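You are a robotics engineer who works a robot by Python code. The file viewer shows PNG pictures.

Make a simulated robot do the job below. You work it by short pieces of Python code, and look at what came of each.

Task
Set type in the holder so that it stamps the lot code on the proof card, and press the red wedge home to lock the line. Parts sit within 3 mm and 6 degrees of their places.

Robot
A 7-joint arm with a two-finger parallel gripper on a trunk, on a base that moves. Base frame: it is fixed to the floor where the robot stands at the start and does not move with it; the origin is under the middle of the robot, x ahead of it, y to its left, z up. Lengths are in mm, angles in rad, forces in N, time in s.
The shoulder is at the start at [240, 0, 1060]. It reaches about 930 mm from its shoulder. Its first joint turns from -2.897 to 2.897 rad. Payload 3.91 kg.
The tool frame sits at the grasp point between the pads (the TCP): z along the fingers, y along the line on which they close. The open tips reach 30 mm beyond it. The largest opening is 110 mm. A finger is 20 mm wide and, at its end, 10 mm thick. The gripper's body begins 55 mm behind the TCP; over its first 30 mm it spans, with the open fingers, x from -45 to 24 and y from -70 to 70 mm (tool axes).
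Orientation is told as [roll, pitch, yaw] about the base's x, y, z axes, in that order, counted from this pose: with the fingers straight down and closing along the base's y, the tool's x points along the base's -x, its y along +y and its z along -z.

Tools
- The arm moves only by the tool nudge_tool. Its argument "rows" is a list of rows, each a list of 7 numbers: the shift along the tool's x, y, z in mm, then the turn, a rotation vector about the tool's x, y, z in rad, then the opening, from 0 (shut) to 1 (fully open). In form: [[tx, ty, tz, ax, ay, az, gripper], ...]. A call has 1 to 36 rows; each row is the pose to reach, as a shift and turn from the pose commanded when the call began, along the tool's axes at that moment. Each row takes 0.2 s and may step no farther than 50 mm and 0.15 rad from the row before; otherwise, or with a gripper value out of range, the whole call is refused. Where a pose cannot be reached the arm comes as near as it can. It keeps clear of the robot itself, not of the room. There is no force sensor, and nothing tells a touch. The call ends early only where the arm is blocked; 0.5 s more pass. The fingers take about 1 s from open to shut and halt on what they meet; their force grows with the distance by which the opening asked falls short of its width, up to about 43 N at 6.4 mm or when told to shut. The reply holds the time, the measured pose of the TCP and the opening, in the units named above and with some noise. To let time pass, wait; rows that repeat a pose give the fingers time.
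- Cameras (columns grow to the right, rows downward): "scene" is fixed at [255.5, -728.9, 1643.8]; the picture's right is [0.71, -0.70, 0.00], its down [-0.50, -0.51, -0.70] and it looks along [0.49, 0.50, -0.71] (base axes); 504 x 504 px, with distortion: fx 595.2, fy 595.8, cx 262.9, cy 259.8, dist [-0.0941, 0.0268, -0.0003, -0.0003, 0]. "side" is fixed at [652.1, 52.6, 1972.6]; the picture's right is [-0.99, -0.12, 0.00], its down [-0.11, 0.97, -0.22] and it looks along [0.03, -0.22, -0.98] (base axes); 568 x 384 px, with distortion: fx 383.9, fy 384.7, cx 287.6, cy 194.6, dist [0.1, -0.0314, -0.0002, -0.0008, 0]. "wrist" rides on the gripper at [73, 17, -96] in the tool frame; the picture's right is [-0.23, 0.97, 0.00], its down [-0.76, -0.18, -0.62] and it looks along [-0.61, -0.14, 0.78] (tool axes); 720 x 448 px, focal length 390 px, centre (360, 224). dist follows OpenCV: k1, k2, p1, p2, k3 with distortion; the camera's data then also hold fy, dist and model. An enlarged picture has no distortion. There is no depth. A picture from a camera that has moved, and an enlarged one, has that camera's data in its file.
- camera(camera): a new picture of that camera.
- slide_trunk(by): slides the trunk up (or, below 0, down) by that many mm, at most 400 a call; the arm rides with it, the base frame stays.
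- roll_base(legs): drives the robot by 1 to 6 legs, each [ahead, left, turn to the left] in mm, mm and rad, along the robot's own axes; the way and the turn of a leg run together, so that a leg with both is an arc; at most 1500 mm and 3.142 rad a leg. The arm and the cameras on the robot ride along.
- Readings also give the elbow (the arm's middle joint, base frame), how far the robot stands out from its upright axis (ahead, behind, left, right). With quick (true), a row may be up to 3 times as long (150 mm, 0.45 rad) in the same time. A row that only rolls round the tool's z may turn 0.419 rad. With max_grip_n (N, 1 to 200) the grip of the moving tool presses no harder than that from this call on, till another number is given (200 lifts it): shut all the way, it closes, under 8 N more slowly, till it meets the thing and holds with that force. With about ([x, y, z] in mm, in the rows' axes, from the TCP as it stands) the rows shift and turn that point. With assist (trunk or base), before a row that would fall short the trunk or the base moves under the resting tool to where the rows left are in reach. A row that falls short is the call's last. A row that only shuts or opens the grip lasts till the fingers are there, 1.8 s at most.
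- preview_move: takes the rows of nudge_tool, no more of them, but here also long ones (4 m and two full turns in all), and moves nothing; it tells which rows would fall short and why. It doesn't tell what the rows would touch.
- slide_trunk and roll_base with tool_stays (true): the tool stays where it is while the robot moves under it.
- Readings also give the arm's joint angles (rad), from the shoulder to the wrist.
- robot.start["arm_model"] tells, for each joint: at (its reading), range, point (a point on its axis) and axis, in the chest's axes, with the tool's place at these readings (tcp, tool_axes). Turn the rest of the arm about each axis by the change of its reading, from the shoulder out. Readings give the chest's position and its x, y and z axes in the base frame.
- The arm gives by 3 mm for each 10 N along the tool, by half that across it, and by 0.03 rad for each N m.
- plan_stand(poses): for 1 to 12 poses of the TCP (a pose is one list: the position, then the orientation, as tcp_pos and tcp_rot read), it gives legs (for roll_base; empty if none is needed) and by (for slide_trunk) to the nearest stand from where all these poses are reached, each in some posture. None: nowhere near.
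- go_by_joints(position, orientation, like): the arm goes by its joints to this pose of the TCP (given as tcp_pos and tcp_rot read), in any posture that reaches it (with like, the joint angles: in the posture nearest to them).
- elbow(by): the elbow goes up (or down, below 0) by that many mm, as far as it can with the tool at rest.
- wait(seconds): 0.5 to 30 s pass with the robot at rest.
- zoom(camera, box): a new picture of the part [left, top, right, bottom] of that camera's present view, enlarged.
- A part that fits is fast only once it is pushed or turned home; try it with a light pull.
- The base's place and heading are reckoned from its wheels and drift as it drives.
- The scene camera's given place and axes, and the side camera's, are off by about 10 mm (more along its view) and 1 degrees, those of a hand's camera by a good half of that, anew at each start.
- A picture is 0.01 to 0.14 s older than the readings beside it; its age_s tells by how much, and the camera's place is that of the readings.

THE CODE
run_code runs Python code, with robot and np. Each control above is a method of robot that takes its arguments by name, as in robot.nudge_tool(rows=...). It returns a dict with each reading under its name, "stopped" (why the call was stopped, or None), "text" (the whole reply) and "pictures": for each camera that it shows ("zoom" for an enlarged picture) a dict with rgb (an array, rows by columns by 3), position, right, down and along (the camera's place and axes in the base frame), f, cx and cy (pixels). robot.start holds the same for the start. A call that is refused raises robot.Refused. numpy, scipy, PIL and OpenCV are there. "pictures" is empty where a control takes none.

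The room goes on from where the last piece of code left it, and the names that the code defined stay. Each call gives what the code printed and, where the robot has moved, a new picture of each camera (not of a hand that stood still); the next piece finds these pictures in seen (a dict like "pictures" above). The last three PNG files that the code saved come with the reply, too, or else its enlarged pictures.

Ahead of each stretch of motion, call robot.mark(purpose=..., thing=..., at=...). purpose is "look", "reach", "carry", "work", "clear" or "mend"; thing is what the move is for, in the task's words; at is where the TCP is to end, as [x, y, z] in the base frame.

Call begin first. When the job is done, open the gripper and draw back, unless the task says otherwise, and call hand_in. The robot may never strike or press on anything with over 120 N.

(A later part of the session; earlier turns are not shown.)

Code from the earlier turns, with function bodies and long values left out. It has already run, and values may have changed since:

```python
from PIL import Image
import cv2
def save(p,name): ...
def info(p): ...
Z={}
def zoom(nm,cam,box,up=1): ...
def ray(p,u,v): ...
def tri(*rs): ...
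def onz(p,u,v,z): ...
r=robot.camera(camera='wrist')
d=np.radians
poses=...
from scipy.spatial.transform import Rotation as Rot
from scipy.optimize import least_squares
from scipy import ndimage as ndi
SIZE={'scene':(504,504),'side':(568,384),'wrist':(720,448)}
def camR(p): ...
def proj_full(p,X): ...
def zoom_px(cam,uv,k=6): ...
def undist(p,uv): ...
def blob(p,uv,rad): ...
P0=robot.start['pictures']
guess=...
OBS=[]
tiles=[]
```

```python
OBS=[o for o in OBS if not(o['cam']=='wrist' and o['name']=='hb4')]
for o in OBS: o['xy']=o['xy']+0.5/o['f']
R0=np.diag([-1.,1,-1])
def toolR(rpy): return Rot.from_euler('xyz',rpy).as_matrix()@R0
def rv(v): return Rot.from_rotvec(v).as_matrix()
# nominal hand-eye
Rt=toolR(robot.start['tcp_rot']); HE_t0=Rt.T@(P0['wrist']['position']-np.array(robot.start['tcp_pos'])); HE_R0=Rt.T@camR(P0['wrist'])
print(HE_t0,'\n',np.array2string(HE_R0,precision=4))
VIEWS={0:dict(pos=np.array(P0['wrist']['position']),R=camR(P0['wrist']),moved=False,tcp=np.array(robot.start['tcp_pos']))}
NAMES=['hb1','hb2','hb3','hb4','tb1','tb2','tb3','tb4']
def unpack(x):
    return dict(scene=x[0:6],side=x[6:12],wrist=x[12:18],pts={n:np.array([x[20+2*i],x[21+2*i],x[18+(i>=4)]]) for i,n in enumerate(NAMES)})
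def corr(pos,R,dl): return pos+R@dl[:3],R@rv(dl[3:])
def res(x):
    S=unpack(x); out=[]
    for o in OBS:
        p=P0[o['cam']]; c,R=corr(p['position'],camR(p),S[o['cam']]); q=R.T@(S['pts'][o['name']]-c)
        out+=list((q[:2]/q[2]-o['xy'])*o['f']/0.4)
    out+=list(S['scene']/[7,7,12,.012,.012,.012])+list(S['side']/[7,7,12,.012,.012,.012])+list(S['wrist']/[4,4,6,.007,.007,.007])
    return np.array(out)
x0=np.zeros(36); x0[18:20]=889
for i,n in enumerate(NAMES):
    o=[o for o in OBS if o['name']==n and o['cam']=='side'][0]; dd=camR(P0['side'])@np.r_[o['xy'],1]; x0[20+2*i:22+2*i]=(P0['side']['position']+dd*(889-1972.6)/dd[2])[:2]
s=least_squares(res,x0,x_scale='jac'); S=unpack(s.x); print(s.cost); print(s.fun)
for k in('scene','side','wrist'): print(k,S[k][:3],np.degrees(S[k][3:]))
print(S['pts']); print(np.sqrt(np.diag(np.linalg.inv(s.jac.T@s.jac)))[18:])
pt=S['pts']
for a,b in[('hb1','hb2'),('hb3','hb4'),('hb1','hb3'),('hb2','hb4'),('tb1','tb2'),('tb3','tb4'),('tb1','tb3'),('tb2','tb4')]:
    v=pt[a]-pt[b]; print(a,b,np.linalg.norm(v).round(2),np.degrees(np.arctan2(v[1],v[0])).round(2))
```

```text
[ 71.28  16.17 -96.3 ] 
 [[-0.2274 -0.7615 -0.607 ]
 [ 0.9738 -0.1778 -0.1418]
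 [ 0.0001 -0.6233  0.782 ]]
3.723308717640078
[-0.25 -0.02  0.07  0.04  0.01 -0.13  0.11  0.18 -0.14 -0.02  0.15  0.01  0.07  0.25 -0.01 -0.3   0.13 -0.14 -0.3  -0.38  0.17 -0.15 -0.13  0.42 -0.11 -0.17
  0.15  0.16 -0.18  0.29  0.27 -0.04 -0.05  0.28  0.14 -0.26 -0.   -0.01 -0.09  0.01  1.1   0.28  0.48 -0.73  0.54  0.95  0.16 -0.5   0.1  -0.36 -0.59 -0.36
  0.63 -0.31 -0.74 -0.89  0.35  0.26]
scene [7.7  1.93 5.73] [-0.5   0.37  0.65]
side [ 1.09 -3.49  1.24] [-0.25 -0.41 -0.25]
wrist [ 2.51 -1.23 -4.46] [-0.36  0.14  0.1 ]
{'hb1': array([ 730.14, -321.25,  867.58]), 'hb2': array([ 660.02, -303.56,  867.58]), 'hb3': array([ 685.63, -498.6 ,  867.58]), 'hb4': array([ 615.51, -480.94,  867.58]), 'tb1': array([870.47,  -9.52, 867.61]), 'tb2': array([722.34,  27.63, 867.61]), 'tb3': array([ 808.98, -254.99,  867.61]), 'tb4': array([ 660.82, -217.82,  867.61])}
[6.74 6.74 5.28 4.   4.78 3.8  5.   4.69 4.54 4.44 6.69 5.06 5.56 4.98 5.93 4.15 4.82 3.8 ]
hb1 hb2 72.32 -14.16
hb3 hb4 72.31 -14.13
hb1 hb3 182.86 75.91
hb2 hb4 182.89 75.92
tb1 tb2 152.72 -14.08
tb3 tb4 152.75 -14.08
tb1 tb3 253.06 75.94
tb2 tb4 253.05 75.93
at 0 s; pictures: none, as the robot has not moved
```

```python
LOC={'hb1':(36,91),'hb2':(-36,91),'hb3':(36,-91),'hb4':(-36,-91)}
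def Rz(a): return rv([0,0,a])
def unpack2(x):
    o=x[18:21]; R=Rz(x[21]); pts={n:o+R@np.r_[v,0] for n,v in LOC.items()}
    for n,v in {'tb1':(76,126),'tb2':(-76,126),'tb3':(76,-126),'tb4':(-76,-126)}.items(): pts[n]=o+R@(np.r_[x[22:25]]+Rz(x[25])@np.r_[v,0])
    return dict(scene=x[0:6],side=x[6:12],wrist=x[12:18],pts=pts,o=o,R=R,tray=x[22:26])
def res2(x):
    S=unpack2(x); out=[]
    for o in OBS:
        p=P0[o['cam']]; c,R=corr(p['position'],camR(p),S[o['cam']]); q=R.T@(S['pts'][o['name']]-c)
        out+=list((q[:2]/q[2]-o['xy'])*o['f']/0.4)
    out+=list(S['scene']/[7,7,12,.012,.012,.012])+list(S['side']/[7,7,12,.012,.012,.012])+list(S['wrist']/[4,4,6,.007,.007,.007])
    return np.array(out)
x0=np.r_[s.x[:18],672,-401,868,d(-14.1),20,300,0,0]
s2=least_squares(res2,x0,x_scale='jac'); S=unpack2(s2.x); print(s2.cost,s2.fun); print(S['o'],np.degrees(s2.x[21]),S['tray'])
for k in('scene','side','wrist'): print(k,S[k][:3],np.degrees(S[k][3:]))
print(np.sqrt(np.diag(np.linalg.inv(s2.jac.T@s2.jac)))[18:])
# camera poses in the holder frame
def toloc(c,R,S): return S['R'].T@(c-S['o']),S['R'].T@R
CL={k:toloc(*corr(P0[k]['position'],camR(P0[k]),S[k]),S) for k in P0}
def lray(cam,p,u,v,pose=None):
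    c,R=pose or CL[cam]; dd=R@np.array([(u-p['cx'])/p['f'],(v-p['cy'])/p['f'],1]); return c,dd/np.linalg.norm(dd)
def lproj(pose,p,X):
    c,R=pose; q=(np.array(X,float)-c)@R; return np.stack([p['cx']+p['f']*q[...,0]/q[...,2],p['cy']+p['f']*q[...,1]/q[...,2]],-1)
for n,a,b,c in [('c1',(387,93),(401,581),(1221,705)),('c2',(148,209),(545,632),(1220,474)),('c3',(888,719),(563,182),(219,695)),('c4',(640,852),(701,230),(168,463)),('floor red far',(445,285),(456,520),(1012,602)),('rib end',(398,300),(486,527),(1008,561))]:
    print(n,tri(lray('scene',Z['hold2'],a[0]/2,a[1]/2),lray('side',Z['s_hold2'],b[0]/2,b[1]/2),lray('wrist',Z['w_hold'],c[0]/2,c[1]/2)))
for n,a,b in [('4a',(770,650),(609,114)),('4b',(892,592),(537,40)),('4c',(948,644),(519,91)),('4d',(826,704),(626,64)),('Ra',(97,195),(531,730)),('Rb',(181,168),(482,706)),('Rc',(234,249),(525,624)),('Rd',(146,278),(574,649))]:
    print(n,tri(lray('scene',Z['tray2'],a[0]/2,a[1]/2),lray('side',Z['s_tray2'],b[0]/2,b[1]/2)))
for n,a,b in [('a',(216,196),(527,456)),('b',(283,185),(469,410)),('c',(301,239),(541,313)),('d',(232,250),(599,358))]:
    print('wedge',n,tri(lray('scene',Z['wedge'],a[0],a[1]),lray('side',Z['s_wedge'],b[0]/2,b[1]/2)))
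```

```text
4.153734465537195 [-0.13 -0.3   0.18  0.25  0.07 -0.39 -0.12  0.4  -0.18  0.06  0.11 -0.11  0.05  0.41  0.04 -0.32  0.07 -0.17 -0.25 -0.58  0.12 -0.11 -0.08  0.54 -0.04  0.03
  0.02  0.15  0.03  0.22  0.13 -0.09  0.06  0.25  0.07 -0.33 -0.02  0.   -0.09  0.09  0.89  0.27  0.72 -0.68  0.52  0.95  0.13 -0.67  0.31 -0.46 -0.48 -0.38
  0.61 -0.23 -0.84 -0.87  0.53  0.25]
[ 671.37 -399.77  869.76] -14.097592641799801 [ 19.96 300.05  -0.     0.  ]
scene [6.23 1.87 8.63] [-0.47  0.36  0.65]
side [ 0.94 -4.66  3.75] [-0.31 -0.33 -0.26]
wrist [ 2.44 -0.91 -5.04] [-0.35  0.21  0.1 ]
[3.75 3.6  4.27 0.01 0.18 0.12 0.22 0.  ]
c1 (array([18.34, 56.55, 27.55]), [0.1, 0.3, 0.3])
c2 (array([-19.16,  56.43,  28.13]), [0.3, 0.4, 0.5])
c3 (array([ 18.36, -56.77,  27.48]), [0.2, 0.3, 0.2])
c4 (array([-18.46, -56.79,  27.68]), [0.2, 0.4, 0.4])
floor red far (array([12.63, 32.7 , 17.02]), [0.3, 0.3, 0.1])
rib end (array([ 4.87, 32.56, 18.64]), [0.4, 0.3, 0.5])
4a (array([ 38.91, 235.66,  23.13]), [0.2, 0.2])
4b (array([ 59.4 , 226.99,  34.1 ]), [2.6, 2.6])
4c (array([ 68.34, 234.99,   8.67]), [2.8, 2.8])
4d (array([ 40.31, 221.31,  22.49]), [0.6, 0.6])
Ra (array([ -3.09, 391.46,  21.4 ]), [0.4, 0.4])
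Rb (array([ 11.47, 390.17,  21.63]), [0.3, 0.3])
Rc (array([  9.5 , 366.84,  21.65]), [0.6, 0.6])
Rd (array([ -5.34, 368.43,  21.09]), [0.2, 0.2])
wedge a (array([124.04, 706.86,   8.98]), [0.1, 0.1])
wedge b (array([139.3 , 702.99,   8.95]), [0.3, 0.3])
wedge c (array([133.22, 680.25,   8.93]), [0.1, 0.1])
wedge d (array([117.79, 683.98,   9.22]), [0.3, 0.3])
at 0 s; pictures: none, as the robot has not moved
```

```python
def l2w(X,S_=None):
    S_=S_ or S; return S_['o']+np.array(X,float)@S_['R'].T
def fullpx(cam,pose,X):
    p=dict(P0[cam]); c,R=pose; p.update(position=c,right=R[:,0],down=R[:,1],along=R[:,2]); return proj_full(p,X)
def zoom_at(cam,X,pose=None,k=6):
    pose=pose or CL[cam]; p=zoom_px(cam,fullpx(cam,pose,X),k); p['pose']=pose; return p
def samp(g,uv): return ndi.map_coordinates(g,[uv[...,1]-0.5,uv[...,0]-0.5],order=1,mode='nearest')
def find_edges(p,g,A,B,pol,rng,n=12,m=0.12,inside=None,thr=6):
    # pol=+1: g rises away from 'inside'; 0: any
    t=np.linspace(m,1-m,n)[:,None]; uv=lproj(p['pose'],p,A+(B-A)*t); a,b=lproj(p['pose'],p,np.array([A,B])); tg=(b-a)/np.linalg.norm(b-a); nr=np.array([-tg[1],tg[0]])
    if inside is not None and nr@(lproj(p['pose'],p,inside)-a)>0: nr=-nr
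    ss=np.arange(-rng,rng+.01,0.25); out=[]; H,W=g.shape
    for q in uv:
        if not(3<q[0]<W-3 and 3<q[1]<H-3): continue
        pr=np.mean([samp(g,q+k*tg+ss[:,None]*nr) for k in(-1,0,1)],0); gr=ndi.gaussian_filter1d(pr,3,order=1)*4
        gr=gr*pol if pol else np.abs(gr); i=gr.argmax()
        if 0<i<len(ss)-1 and gr[i]>thr: out.append(q+ss[i]*nr)
    return np.array(out).reshape(-1,2)
def edge_res(p,A,B,pts,pose=None):
    a,b=lproj(pose or p['pose'],p,np.array([A,B])); tg=(b-a)/np.linalg.norm(b-a); return (pts-a)@np.array([-tg[1],tg[0]])
def rect(cx,cy,a,L,W,z):
    return np.array([[L/2,W/2,0],[-L/2,W/2,0],[-L/2,-W/2,0],[L/2,-W/2,0]])@Rz(a).T+[cx,cy,z]
def overlay(p,segs,center=None,half=None,up=3,pts=None,col=(0,255,0)):
    H,W=p['rgb'].shape[:2]
    if center is None: x0,y0,x1,y1=0,0,W,H
    else:
        c=lproj(p['pose'],p,center); hx,hy=(half,half) if np.isscalar(half) else half
        x0=int(np.clip(c[0]-hx,0,W-2*hx)); y0=int(np.clip(c[1]-hy,0,H-2*hy)); x1=x0+2*hx; y1=y0+2*hy
    im=cv2.resize(np.ascontiguousarray(p['rgb'][y0:y1,x0:x1]),None,fx=up,fy=up,interpolation=cv2.INTER_CUBIC)
    for A,B in segs:
        a,b=((lproj(p['pose'],p,np.array([A,B]))-[x0,y0])*up-0.5)*16; cv2.line(im,tuple(np.round(a).astype(int).tolist()),tuple(np.round(b).astype(int).tolist()),col,1,cv2.LINE_AA,4)
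    if pts is not None:
        for q in pts: cv2.circle(im,tuple(np.round((q-[x0,y0])*up-0.5).astype(int).tolist()),2,(255,0,255),-1)
    return im
def loop(C): return [(C[i],C[(i+1)%len(C)]) for i in range(len(C))]
gp={'R':((525,677),(-35,65)),'5':((367,515),(-1,-.18)),'2':((451,203),(1,0)),'7':((770,487),(-.35,1)),'4':((569,77),(1,.3)),'J':((330,671),(-1,-.8)),'3':((439,404),(-1,.25)),'F':((634,412),(-1,-.15)),'L':((745,282),(1,.7)),'P':((784,107),(-1,.04))}
def lonz(cam,p,u,v,z,pose=None):
    c,dd=lray(cam,p,u,v,pose); return c+dd*(z-c[2])/dd[2]
PC={};PZ={}
for n,(uv,up) in gp.items():
    up=np.array(up)/np.linalg.norm(up)*20
    a=lonz('side',Z['s_tray2'],uv[0]/2,uv[1]/2,21.5); b=lonz('side',Z['s_tray2'],uv[0]/2+up[0],uv[1]/2+up[1],21.5)
    PC[n]=np.array([a[0],a[1],np.arctan2(*(b-a)[[1,0]]),22.5,14.5,21.5]); PZ[n]=[zoom_at(c,a) for c in('scene','side')]
def fit_top(x,pics,rngs=(4,2.5,2),free=(0,1,2,3,4,5)):
    x=x.copy(); free=list(free)
    for rng in rngs:
        C=rect(*x); E=[]
        for p in pics:
            g=p['rgb'][...,0].astype(float)
            for i,(A,B) in enumerate(loop(C)): E.append((p,i,find_edges(p,g,A,B,1,rng*p.get('ks',1),inside=C.mean(0))))
        def f(y):
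            xx=x.copy(); xx[free]=y; L=loop(rect(*xx)); return np.concatenate([edge_res(p,*L[i],pts) for p,i,pts in E])
        s_=least_squares(f,x[free],loss='soft_l1',f_scale=0.3); x[free]=s_.x
    return x,np.median(np.abs(s_.fun)),E
tl=[]
for n in PC:
    PC[n],e,E=fit_top(PC[n],PZ[n]); print(n,PC[n][:2],np.degrees(PC[n][2]).round(1),PC[n][3:],e.round(2))
    if n in 'R5274':
        c=np.r_[PC[n][:2],15]; tl.append(np.vstack([overlay(PZ[n][0],loop(rect(*PC[n])),c,70,2),overlay(PZ[n][1],loop(rect(*PC[n])),c,35,4)]))
Image.fromarray(np.hstack(tl)).save('tiles.png')
```

```text
R [  3.3  379.36] 85.3 [22.54 14.68 21.53] 0.48
5 [ 57.71 355.95] 8.1 [22.7  14.53 21.32] 0.47
2 [ 68.55 272.89] -161.7 [22.68 14.72 21.46] 0.31
7 [-36.94 311.65] 90.7 [22.65 14.74 21.52] 0.45
4 [ 52.57 230.18] -175.6 [22.72 14.68 21.43] 0.39
J [ 51.45 396.17] -17.8 [22.89 14.52 21.33] 0.47
3 [ 51.24 321.95] 33.2 [22.49 14.52 21.26] 0.27
F [  3.42 306.76] 10.9 [22.67 14.62 21.42] 0.48
L [-10.78 263.97] 165.5 [22.61 14.6  21.42] 0.49
P [ -3.32 217.26] 26.3 [22.59 14.73 21.55] 0.3
at 0 s; pictures: tiles.png
```

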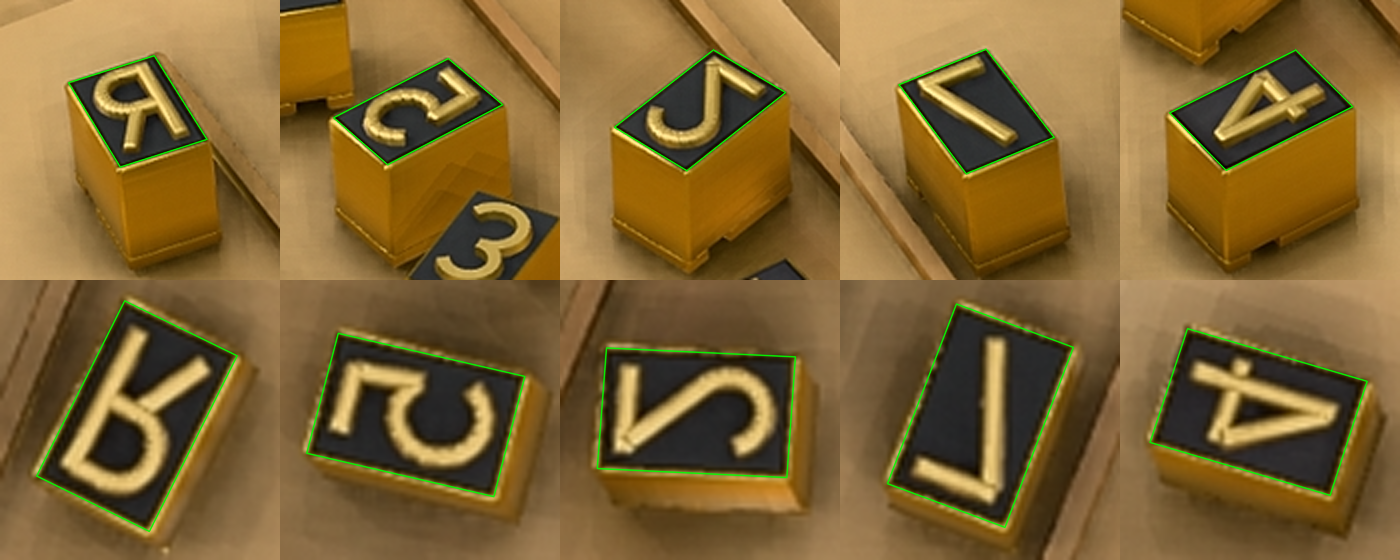

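```python
HZ={c:zoom_at(c,[0,0,22]) for c in('scene','side','wrist')}
def seg(a,b): return (np.array(a,float),np.array(b,float))
def scan(p,fn,vals,n=25):
    # mean brightness along the segment fn(val), for each val
    g=p['rgb'].astype(float).mean(2); out=[]
    for v in vals:
        A,B=fn(v); out.append(samp(g,lproj(p['pose'],p,A+(B-A)*np.linspace(0,1,n)[:,None])).mean())
    return np.array(out)
def peaks(vals,pr,thr=8):
    gr=ndi.gaussian_filter1d(pr,2,order=1)/(vals[1]-vals[0]); a=np.abs(gr)
    return [(round(float(vals[i]),2),int(gr[i])) for i in range(1,len(a)-1) if a[i]>thr and a[i]>=a[i-1] and a[i]>a[i+1]]
zt=27.6
for c,p in HZ.items():
    vals=np.arange(-24,26,0.05); print(c,'cam',CL[c][0]); print(' U',peaks(vals,scan(p,lambda u:seg([u,-25,zt],[u,15,zt]),vals)))
    vals=np.arange(-62,62,0.05); print(' V',peaks(vals,scan(p,lambda v:seg([-9,v,zt],[-1,v,zt]),vals)))
segs=loop(rect(0,0,0,37,113.3,zt))+loop(rect(0,0,0,25,97.3,zt-1.5))
for c,p in HZ.items(): Image.fromarray(overlay(p,segs,up=2)).save('h_'+c+'.png')
```

```text
scene cam [-315.41 -419.57  766.59]
 U [(-22.8, -11), (-22.2, 10), (-18.5, 119), (-14.2, 16), (-13.7, -205), (-13.05, 150), (-12.3, 22), (-9.85, 11), (-8.9, 15), (-7.85, 10), (-1.25, 26), (-0.75, -306), (-0.1, 126), (1.0, -45), (2.15, -79), (2.65, 308), (3.1, -27), (3.85, -9), (4.95, -11), (6.45, -15), (7.1, -29), (7.9, -125), (8.4, 21), (9.2, 22), (10.15, 15), (11.25, -10), (11.7, 179), (12.2, -12), (13.5, -18), (17.8, 20), (18.3, -212), (18.8, 26)]
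 V [(-61.6, 53), (-60.75, 16), (-60.1, 22), (-58.45, 14), (-57.25, -11), (-56.8, 130), (-56.3, -11), (-50.45, 15), (-49.95, -178), (-49.45, 113), (-47.95, 11), (-47.0, 12), (-44.55, 13), (25.9, 12), (26.55, -149), (27.15, 12), (38.35, -10), (39.05, -8), (42.45, -12), (47.9, 140), (48.5, -15), (49.35, -9), (49.9, 107), (50.45, -9), (56.15, 18), (56.75, -174), (57.3, 18)]
side cam [-127.85  428.7  1100.2 ]
 U [(-20.35, 21), (-18.4, 201), (-17.45, -11), (-14.35, 12), (-13.45, -181), (-12.5, 177), (-11.6, -12), (1.65, 14), (2.6, -233), (3.6, 61), (4.45, -46), (5.35, 230), (6.25, -17), (9.3, -13), (11.25, -190), (12.2, 84), (13.6, 165), (14.55, -12), (17.7, 15), (18.6, -218), (19.6, 9)]
 V [(-61.4, -11), (-57.0, 138), (-56.1, -10), (-51.0, 12), (-50.05, -176), (-49.1, 8), (-48.3, -43), (-46.5, -10), (-45.35, -9), (-44.5, 36), (-41.8, 42), (35.3, 12), (36.25, -173), (49.8, 201), (50.8, -13), (55.85, 14), (56.85, -211)]
wrist cam [-351.22   67.19  361.12]
 U [(-19.05, 20), (-18.65, -82), (-18.25, 18), (-14.3, 14), (-13.85, -119), (-13.5, 9), (-12.55, -10), (-12.2, 15), (-11.75, -12), (-10.9, -19), (-10.0, -14), (-9.6, 40), (-9.3, -8), (-9.0, 39), (-8.1, -11), (-7.55, 61), (-7.0, -216), (-5.4, 177), (-4.95, -21), (-4.25, 20), (-3.8, -162), (-3.35, 9), (-3.1, -13), (-2.65, 185), (-2.2, -37), (-1.75, 9), (-1.3, -22), (0.35, -11), (1.0, -10), (1.5, 8), (2.4, 20), (3.1, 8), (3.7, 9), (4.5, 28), (5.35, 20), (8.05, 12), (10.3, -36), (10.75, 377), (11.25, -40), (12.85, 35), (13.3, -304), (13.75, 26), (16.05, 9), (17.6, -16), (18.05, 87), (18.5, -11), (23.3, 18)]
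 V [(-59.35, -9), (-57.05, -10), (-56.7, 149), (-56.35, -14), (-50.25, -11), (-49.9, 180), (-49.55, -13), (-48.6, 24), (-48.25, -318), (-46.75, -20), (-46.1, -46), (-45.3, -29), (-44.95, 9), (-43.5, 8), (-42.9, 11), (-42.15, 9), (-41.7, 8), (33.4, 32), (44.05, -13), (45.45, -21), (48.45, -12), (48.9, 220), (49.25, -24), (50.0, 56), (56.45, 9), (56.9, -165), (57.5, 19), (60.5, -12), (60.9, 26)]
at 0 s; pictures: h_scene.png, h_side.png, h_wrist.png
```

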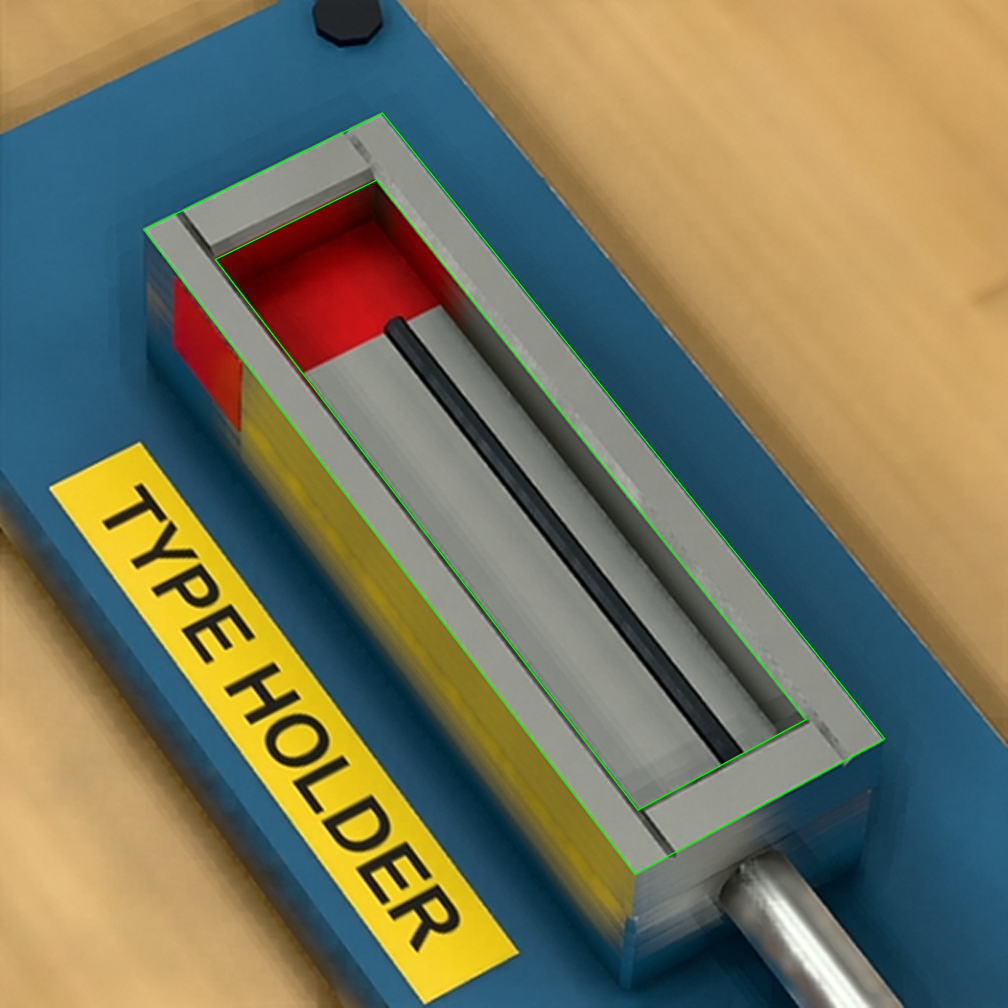

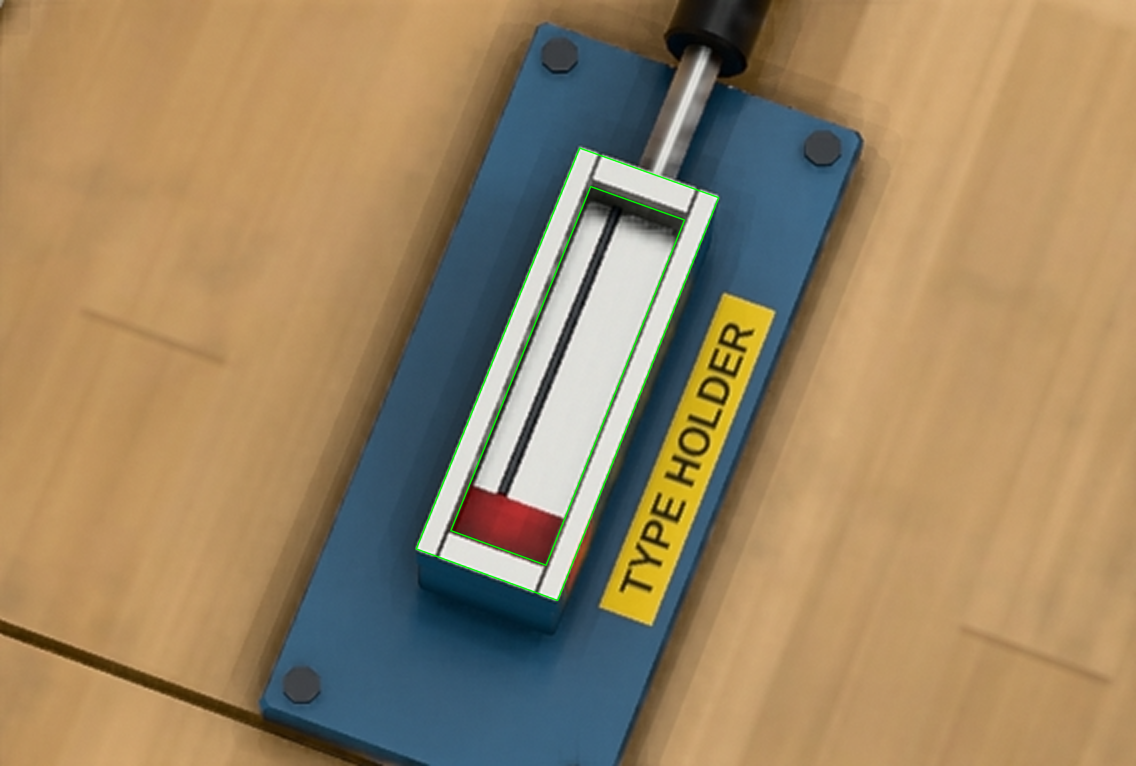

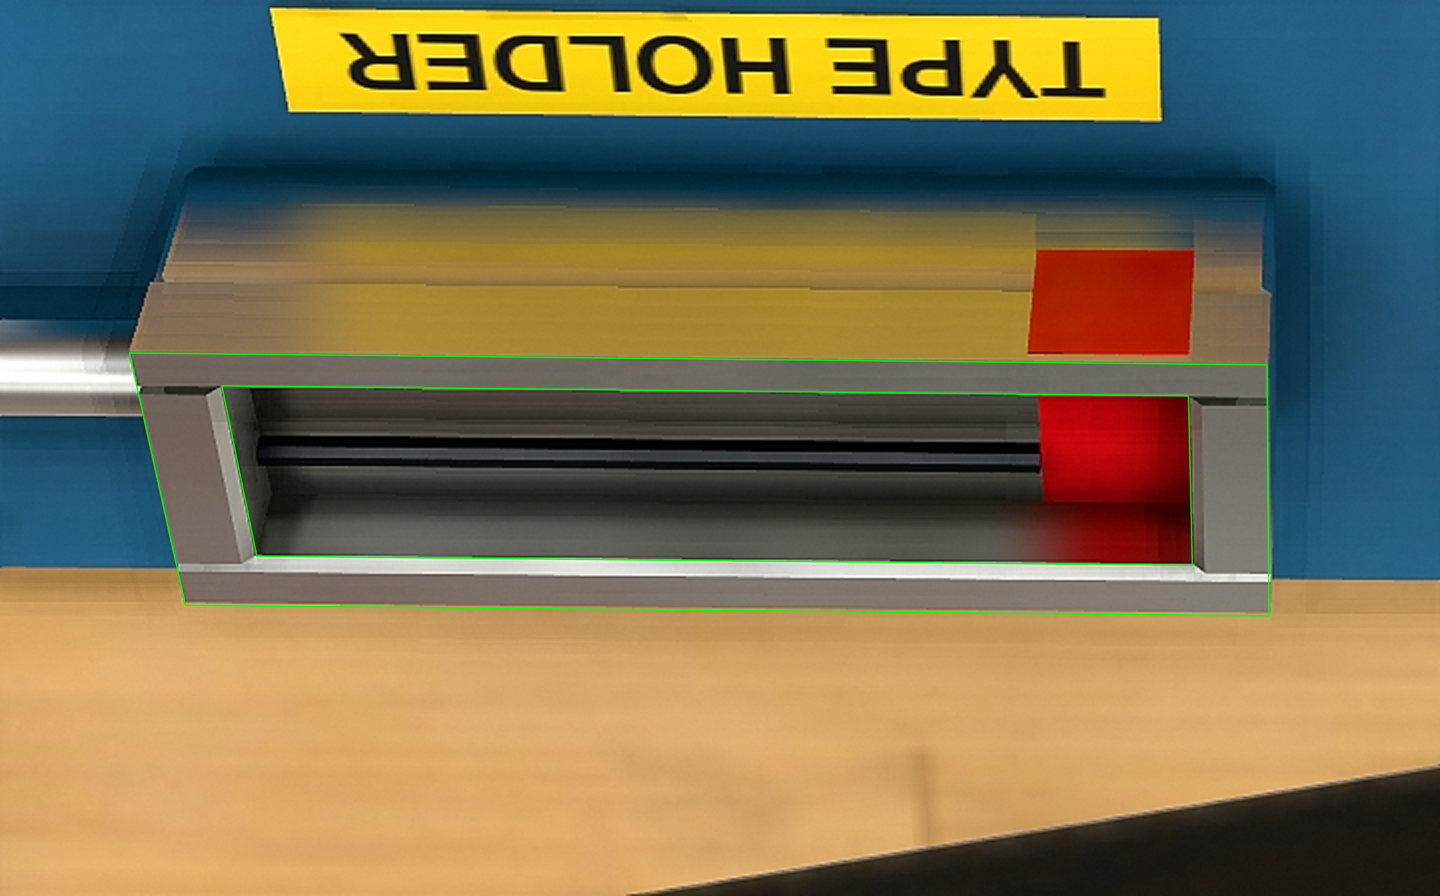

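```python
WZ=[zoom_at(c,[128.6,693.5,0]) for c in('scene','side')]
xw=np.array([128.6,693.5,d(75.5),23.6,15.8,9.0])
Image.fromarray(np.hstack([overlay(WZ[0],[],[128.6,693.5,0],50,8),overlay(WZ[1],[],[128.6,693.5,0],40,10)])).save('wedge2.png')
def fray(cam,uv):
    c,R=CL[cam]; dd=R@np.r_[undist(P0[cam],uv),1]; return c,dd/np.linalg.norm(dd)
for n,a,b in[('card TL',(366,150),(170,141)),('card TR',(494,254),(217,42)),('card BL',(314,241),(219,173)),('card BR',(421,353),(256,86))]:
    X,e=tri(fray('scene',a),fray('side',b)); print(n,X,l2w(X),e)
def fz(cam,uv,z):
    c,dd=fray(cam,uv); return c+dd*(z-c[2])/dd[2]
for uv in[(340,176),(408,3),(270,380)]: print('bench edge',fz('side',uv,-12.6),l2w(fz('side',uv,-12.6)))
for uv in[(398,247),(395,318),(455,322)]: print('feet',l2w(fz('side',uv,-830)))
for uv in[(160,15),(575,18)]: print('trestle feet',l2w(fz('wrist',uv,-869)))
zoom('s_robot','side',[300,170,568,384],2);
```

```text
card TL [277.48 219.24 162.76] [ 993.89 -254.72 1032.52] [2.1, 2.1]
card TR [275.7 -80.  164.7] [ 919.28 -544.5  1034.46] [0.4, 0.4]
card BL [177.49 218.85  -7.43] [ 896.83 -230.73  862.33] [0.4, 0.4]
card BR [179.1  -80.02  -7.25] [ 825.59 -521.    862.5 ] [0.9, 0.9]
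bench edge [-161.79   96.1   -12.6 ] [ 537.87 -267.15  857.16]
bench edge [-170.74 -520.57  -12.6 ] [ 378.98 -863.07  857.16]
bench edge [-172.95  687.59  -12.6 ] [671.12 309.24 857.16]
feet [ 137.19 -170.93   39.76]
feet [133.9  162.92  39.76]
feet [-141.    141.9    39.76]
trestle feet [ 447.57 -847.01    0.76]
trestle feet [721.22 297.41   0.76]
s_robot {'f': 701.5, 'cx': 53.3, 'cy': 44.7} (383, 568, 3)
at 0 s; pictures: wedge2.png, s_robot.png
```

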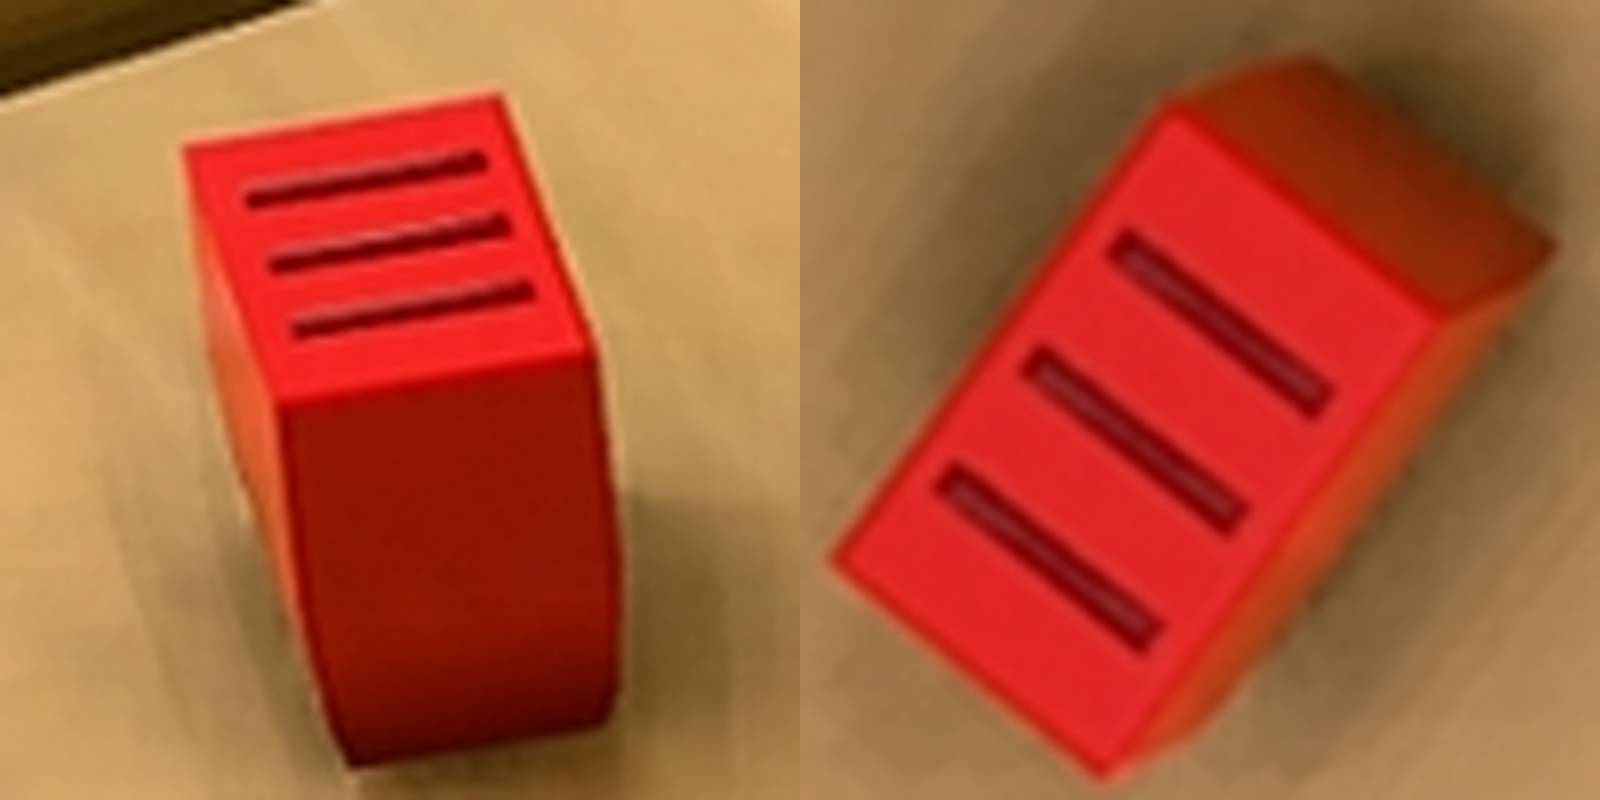

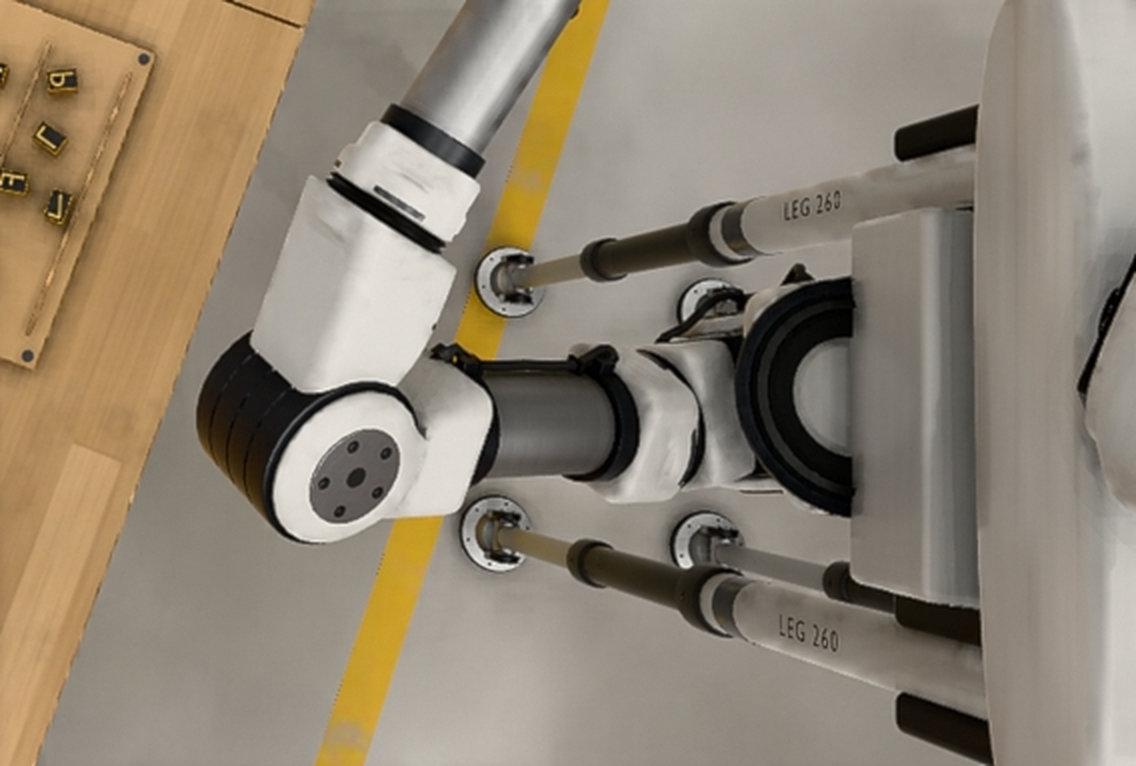

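```python
HEc,HER=corr(HE_t0,HE_R0,S['wrist']); print(HEc)
def on_y(p,u,v,y,he):
    c,dd=lray(None,p,u,v,he); return c+dd*(y-c[1])/dd[1]
for he in[(HE_t0,HE_R0),(HEc,HER)]:
    print([on_y(Z['w_fl'],u/2,v/2,-55,he) for u,v in[(706,88),(880,397),(200,880),(690,850)]])
    print([on_y(Z['w_fr'],u/2,v/2,55,he) for u,v in[(396,140),(400,520),(925,890),(612,890)]])
def rows_from(cmd,poses):
    p0,Rc=cmd; return [list(map(float,np.r_[Rc.T@(p-p0),Rot.from_matrix(Rc.T@R).as_rotvec(),g])) for p,R,g in poses]
def yawR(a): return toolR([0,0,a])
th=s2.x[21]
def W(n,z): return l2w([PC[n][0],PC[n][1],z])
sh=np.array([120,50,0])
route=[(W('R',42),158),(l2w([0,-40,60]),76),(W('5',42),84),(l2w([0,-24,60]),76),(W('2',42),94),(l2w([0,100,90]),180),(l2w([0,-8,60]),256),(W('7',42),167),(l2w([0,8,60]),76),(W('4',42),80),(l2w([0,100,90]),180),(l2w([0,24,60]),256),(l2w([128,693,30]),152),(l2w([0,40,60]),76)]
cmd0=(np.array(robot.start['tcp_pos']),toolR(robot.start['tcp_rot']))
def prev(route,cmd,sh):
    rows=rows_from(cmd,[(p-sh,yawR(d(a)),0.4) for p,a in route]); r=robot.preview_move(rows=rows); return r
r=prev(route[:9],cmd0,sh); print(r['text']); print(r.keys())
r=prev([route[0]]+route[9:],cmd0,sh); print(r['text'])
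```

```text
[ 74.48  19.42 -99.68]
[array([ 10.65, -55.  ,  26.24]), array([ -7.73, -55.  ,  26.47]), array([ 12.33, -55.  , -25.25]), array([ -8.02, -55.  ,  -4.39])]
[array([ 0.19, 55.  , 48.71]), array([-21.19,  55.  ,  48.76]), array([  0.44,  55.  , -13.36]), array([-20.97,  55.  ,  15.38])]
[array([  9.8 , -55.  ,  28.88]), array([ -9.55, -55.  ,  29.02]), array([ 12.05, -55.  , -25.37]), array([ -9.54, -55.  ,  -3.53])]
[array([ 9.2 , 55.  , 31.19]), array([-10.12,  55.  ,  31.04]), array([  9.55,  55.  , -24.75]), array([-9.9 , 55.  ,  1.02])]
would fall short: row 7, 8 (row 7: joint 7 at its end (1 is at the shoulder); short by 5.0 mm and 0.175 rad; another posture of the arm reaches the last pose; with assist the robot looks for a place from which the rows are in reach)
dict_keys(['stopped', 'text', 'would fall short', 'pictures'])
would fall short: row 4, 5 (row 4: joint 7 at its end (1 is at the shoulder); short by 3.0 mm and 0.175 rad; another posture of the arm reaches the last pose; with assist the robot looks for a place from which the rows are in reach)
at 0 s; pictures: scene, wrist, side
```

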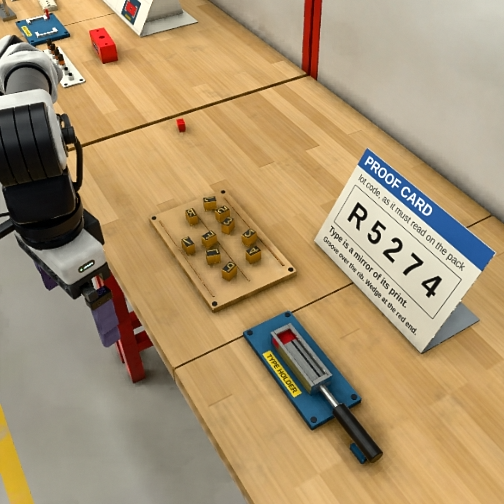

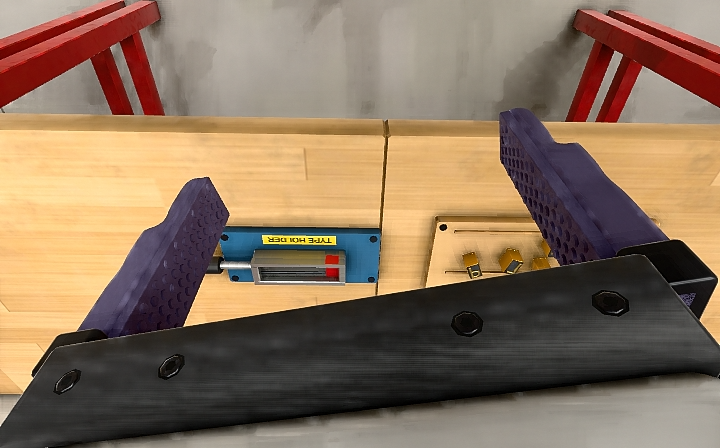

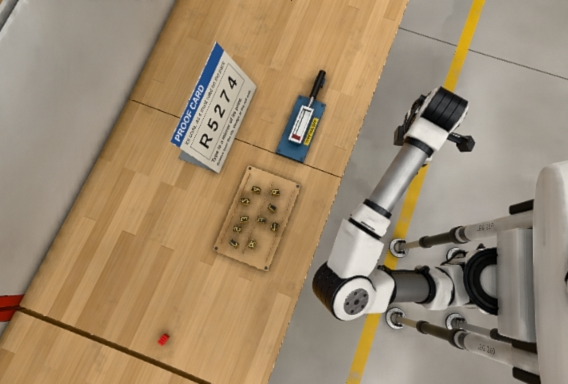

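```python
route2=[(p,a+(12 if a==256 else 0)) for p,a in route]
for sh in[(100,0,0),(90,0,0),(100,-25,0),(100,0,60),(100,0,100),(0,0,0)]:
    sh=np.array(sh)
    for rt in(route,route2):
        print(sh,'|',prev(rt[:9],cmd0,sh)['text'][:110],'|',prev([rt[0]]+rt[9:],cmd0,sh)['text'][:110])
```

```text
[100   0   0] | would fall short: row 7, 8 (row 7: joint 7 at its end (1 is at the shoulder); short by 6.0 mm and 0.192 rad; a | would fall short: row 4, 5 (row 4: joint 7 at its end (1 is at the shoulder); short by 5.0 mm and 0.209 rad; a
[100   0   0] | every row is in reach | every row is in reach
[90  0  0] | would fall short: row 7, 8 (row 7: joint 7 at its end (1 is at the shoulder); short by 6.0 mm and 0.227 rad; a | would fall short: row 4, 5 (row 4: joint 7 at its end (1 is at the shoulder); short by 4.0 mm and 0.244 rad; a
[90  0  0] | every row is in reach | every row is in reach
[100 -25   0] | would fall short: row 7, 8 (row 7: joint 7 at its end (1 is at the shoulder); short by 5.0 mm and 0.192 rad; a | would fall short: row 4, 5 (row 4: joint 7 at its end (1 is at the shoulder); short by 4.0 mm and 0.209 rad; a
[100 -25   0] | every row is in reach | every row is in reach
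[100   0  60] | would fall short: row 7, 8 (row 7: joint 7 at its end (1 is at the shoulder); short by 7.0 mm and 0.209 rad; a | would fall short: row 4, 5 (row 4: joint 7 at its end (1 is at the shoulder); short by 4.0 mm and 0.209 rad; a
[100   0  60] | every row is in reach | every row is in reach
[100   0 100] | would fall short: row 7, 8 (row 7: joint 7 at its end (1 is at the shoulder); short by 5.0 mm and 0.192 rad; a | would fall short: row 4, 5 (row 4: joint 7 at its end (1 is at the shoulder); short by 4.0 mm and 0.209 rad; a
[100   0 100] | every row is in reach | every row is in reach
[0 0 0] | would fall short: row 7, 8 (row 7: joint 7 at its end (1 is at the shoulder); short by 11.0 mm and 0.489 rad;  | would fall short: row 4, 5, 6 (row 4: joint 7 at its end (1 is at the shoulder); short by 9.0 mm and 0.506 rad
[0 0 0] | would fall short: row 7, 8 (row 7: joint 7 at its end (1 is at the shoulder); short by 7.0 mm and 0.262 rad; a | would fall short: row 4, 5, 6 (row 4: joint 7 at its end (1 is at the shoulder); short by 5.0 mm and 0.279 rad
at 0 s; pictures: scene, wrist, side
```

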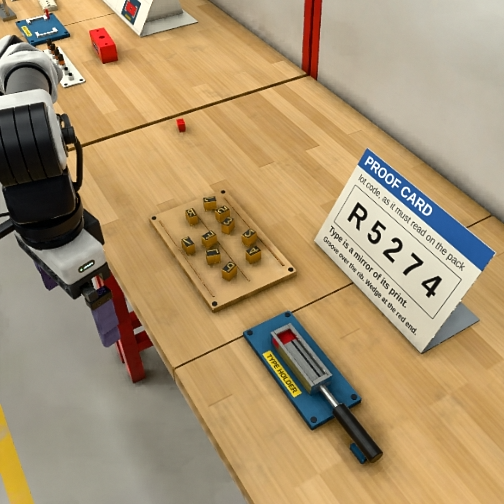

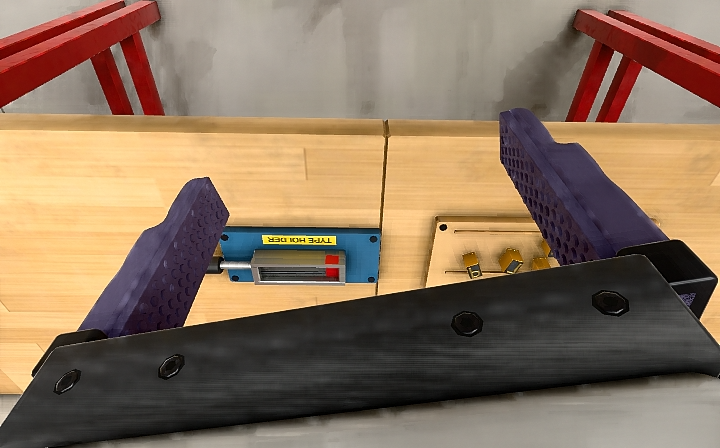

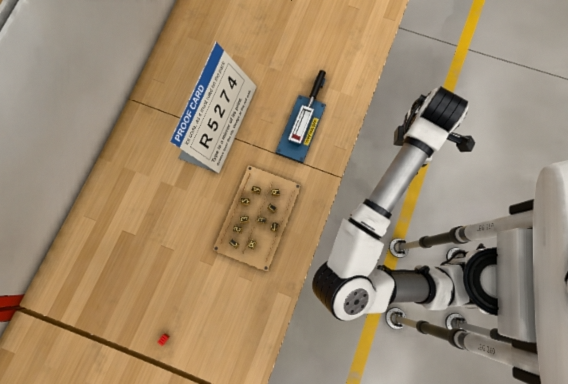

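```python
def prev(route,cmd,sh,yaw0=0):
    p0,Rc=cmd
    rows=[list(map(float,np.r_[Rc.T@(p-sh-p0),0,0,-d(a-yaw0),0.4])) for p,a in route]; return robot.preview_move(rows=rows)
for sh in[(100,0,0),(120,50,0),(110,20,0)]:
    sh=np.array(sh)
    for rt in(route,route2,[(p,a+(25 if a==256 else 0)) for p,a in route]):
        print(sh,'|',prev(rt[:9],cmd0,sh)['text'][:110],'|',prev([rt[0]]+rt[9:],cmd0,sh)['text'][:110])
```

```text
[100   0   0] | every row is in reach | every row is in reach
[100   0   0] | would fall short: row 7 (row 7: joint 2, 7 at its end (1 is at the shoulder); short by 7.0 mm and 0.087 rad; a | would fall short: row 4 (row 4: joint 2, 7 at its end (1 is at the shoulder); short by 4.0 mm and 0.07 rad; an
[100   0   0] | would fall short: row 7, 8 (row 7: joint 2, 7 at its end (1 is at the shoulder); short by 20.0 mm and 0.297 ra | would fall short: row 4, 5 (row 4: joint 2, 7 at its end (1 is at the shoulder); short by 14.0 mm and 0.297 ra
[120  50   0] | every row is in reach | every row is in reach
[120  50   0] | would fall short: row 7 (row 7: joint 2, 7 at its end (1 is at the shoulder); short by 8.0 mm and 0.105 rad; a | would fall short: row 4 (row 4: joint 2, 7 at its end (1 is at the shoulder); short by 6.0 mm and 0.122 rad; a
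[120  50   0] | would fall short: row 7, 8 (row 7: joint 2, 7 at its end (1 is at the shoulder); short by 22.0 mm and 0.332 ra | would fall short: row 4, 5 (row 4: joint 2, 7 at its end (1 is at the shoulder); short by 15.0 mm and 0.332 ra
[110  20   0] | every row is in reach | every row is in reach
[110  20   0] | would fall short: row 7 (row 7: joint 2, 7 at its end (1 is at the shoulder); short by 8.0 mm and 0.105 rad; a | would fall short: row 4 (row 4: joint 2, 7 at its end (1 is at the shoulder); short by 5.0 mm and 0.105 rad; a
[110  20   0] | would fall short: row 7, 8 (row 7: joint 2, 7 at its end (1 is at the shoulder); short by 21.0 mm and 0.314 ra | would fall short: row 4, 5 (row 4: joint 2, 7 at its end (1 is at the shoulder); short by 15.0 mm and 0.314 ra
at 0 s; pictures: scene, wrist, side
```

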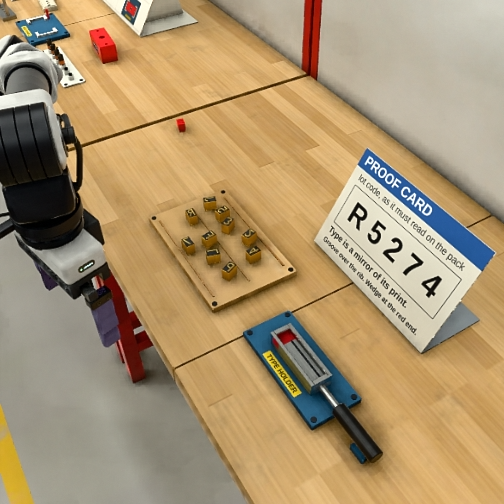

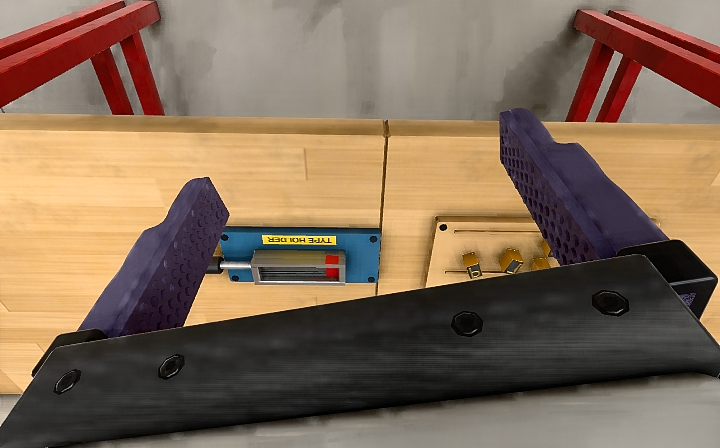

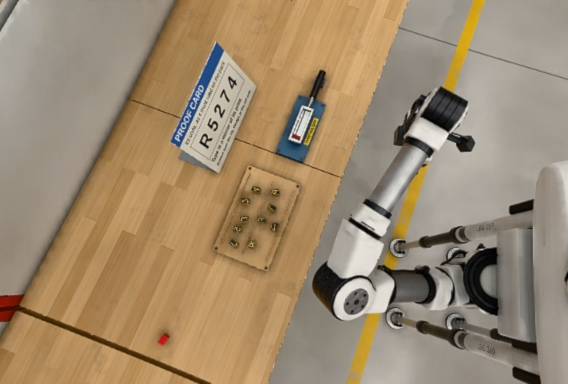

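```python
for sh in[(100,0,80),(85,0,0),(85,0,80),(85,-20,80)]:
    sh=np.array(sh)
    for ex in(0,12,22):
        rt=[(p,a+(ex if a==256 else 0)) for p,a in route]
        print(sh,ex,'|',prev(rt[:9],cmd0,sh)['text'][:110],'|',prev([rt[0]]+rt[9:],cmd0,sh)['text'][:110])
```

```text
[100   0  80] 0 | every row is in reach | every row is in reach
[100   0  80] 12 | would fall short: row 7 (row 7: joint 2, 7 at its end (1 is at the shoulder); short by 5.0 mm and 0.07 rad; an | would fall short: row 4 (row 4: joint 2, 7 at its end (1 is at the shoulder); short by 4.0 mm and 0.07 rad; an
[100   0  80] 22 | would fall short: row 7, 8 (row 7: joint 2, 7 at its end (1 is at the shoulder); short by 16.0 mm and 0.244 ra | would fall short: row 4, 5 (row 4: joint 2, 7 at its end (1 is at the shoulder); short by 11.0 mm and 0.244 ra
[85  0  0] 0 | every row is in reach | every row is in reach
[85  0  0] 12 | would fall short: row 7 (row 7: joint 2, 7 at its end (1 is at the shoulder); short by 4.0 mm and 0.052 rad; a | every row is in reach
[85  0  0] 22 | would fall short: row 7, 8 (row 7: joint 2, 7 at its end (1 is at the shoulder); short by 14.0 mm and 0.209 ra | would fall short: row 4 (row 4: joint 2, 7 at its end (1 is at the shoulder); short by 10.0 mm and 0.192 rad; 
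[85  0 80] 0 | every row is in reach | every row is in reach
[85  0 80] 12 | every row is in reach | every row is in reach
[85  0 80] 22 | would fall short: row 7, 8 (row 7: joint 2, 7 at its end (1 is at the shoulder); short by 13.0 mm and 0.192 ra | would fall short: row 4 (row 4: joint 2, 7 at its end (1 is at the shoulder); short by 9.0 mm and 0.192 rad; a
[ 85 -20  80] 0 | every row is in reach | every row is in reach
[ 85 -20  80] 12 | every row is in reach | every row is in reach
[ 85 -20  80] 22 | would fall short: row 7, 8 (row 7: joint 2, 7 at its end (1 is at the shoulder); short by 14.0 mm and 0.209 ra | would fall short: row 4 (row 4: joint 2, 7 at its end (1 is at the shoulder); short by 9.0 mm and 0.192 rad; a
at 0 s; pictures: scene, wrist, side
```

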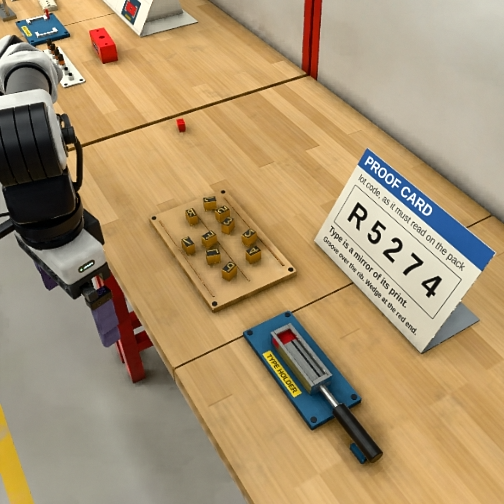

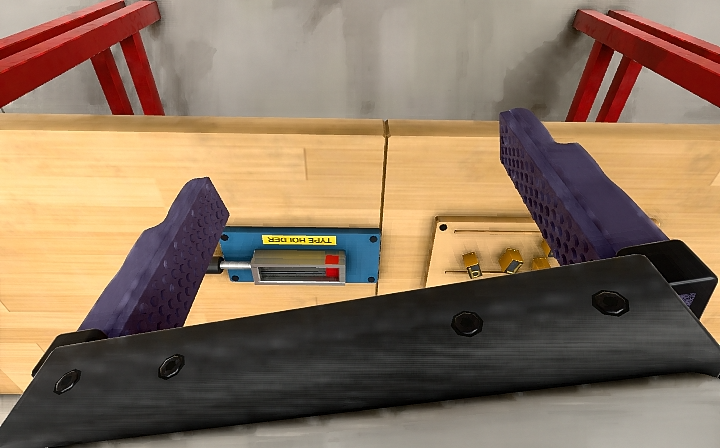

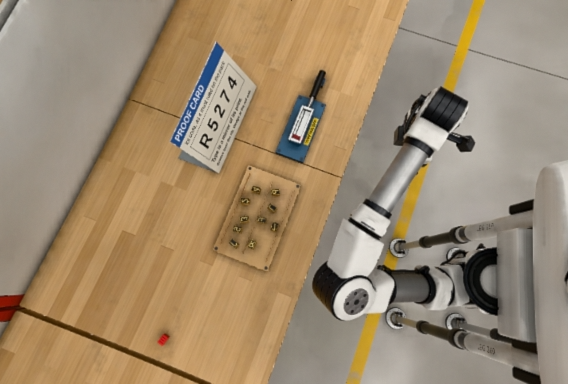

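```python
robot.mark(purpose='reach',thing='type R',at=W('R',43).round(0).tolist())
r=robot.roll_base(legs=[[85,0,0]]); print(r['text']); LAST=r
```

```text
t: 1.4
tcp_pos: [506.5, -267.8, 1131.4]
tcp_rot: [0.0, 0.0, 0.001]
gripper_width: 109.9
joint angles: [-0.257, 2.016, 0.984, 2.075, 0.881, 1.803, 1.103]
elbow: [639.7, 54.3, 1231.4]
trunk travel left (down, up): [-575.0, 107.0]
robot x, y, heading: [88.8, -3.2, 0.0]
stands out: [632.0, 340.0, 340.0, 340.0]
chest position: [224.4, 0.5, 1058.7]
chest axes: [[1.0, 0.0003, -0.0005], [-0.0003, 1.0, 0.0], [0.0005, 0.0, 1.0]]
at 1 s; pictures: scene, wrist, side
```

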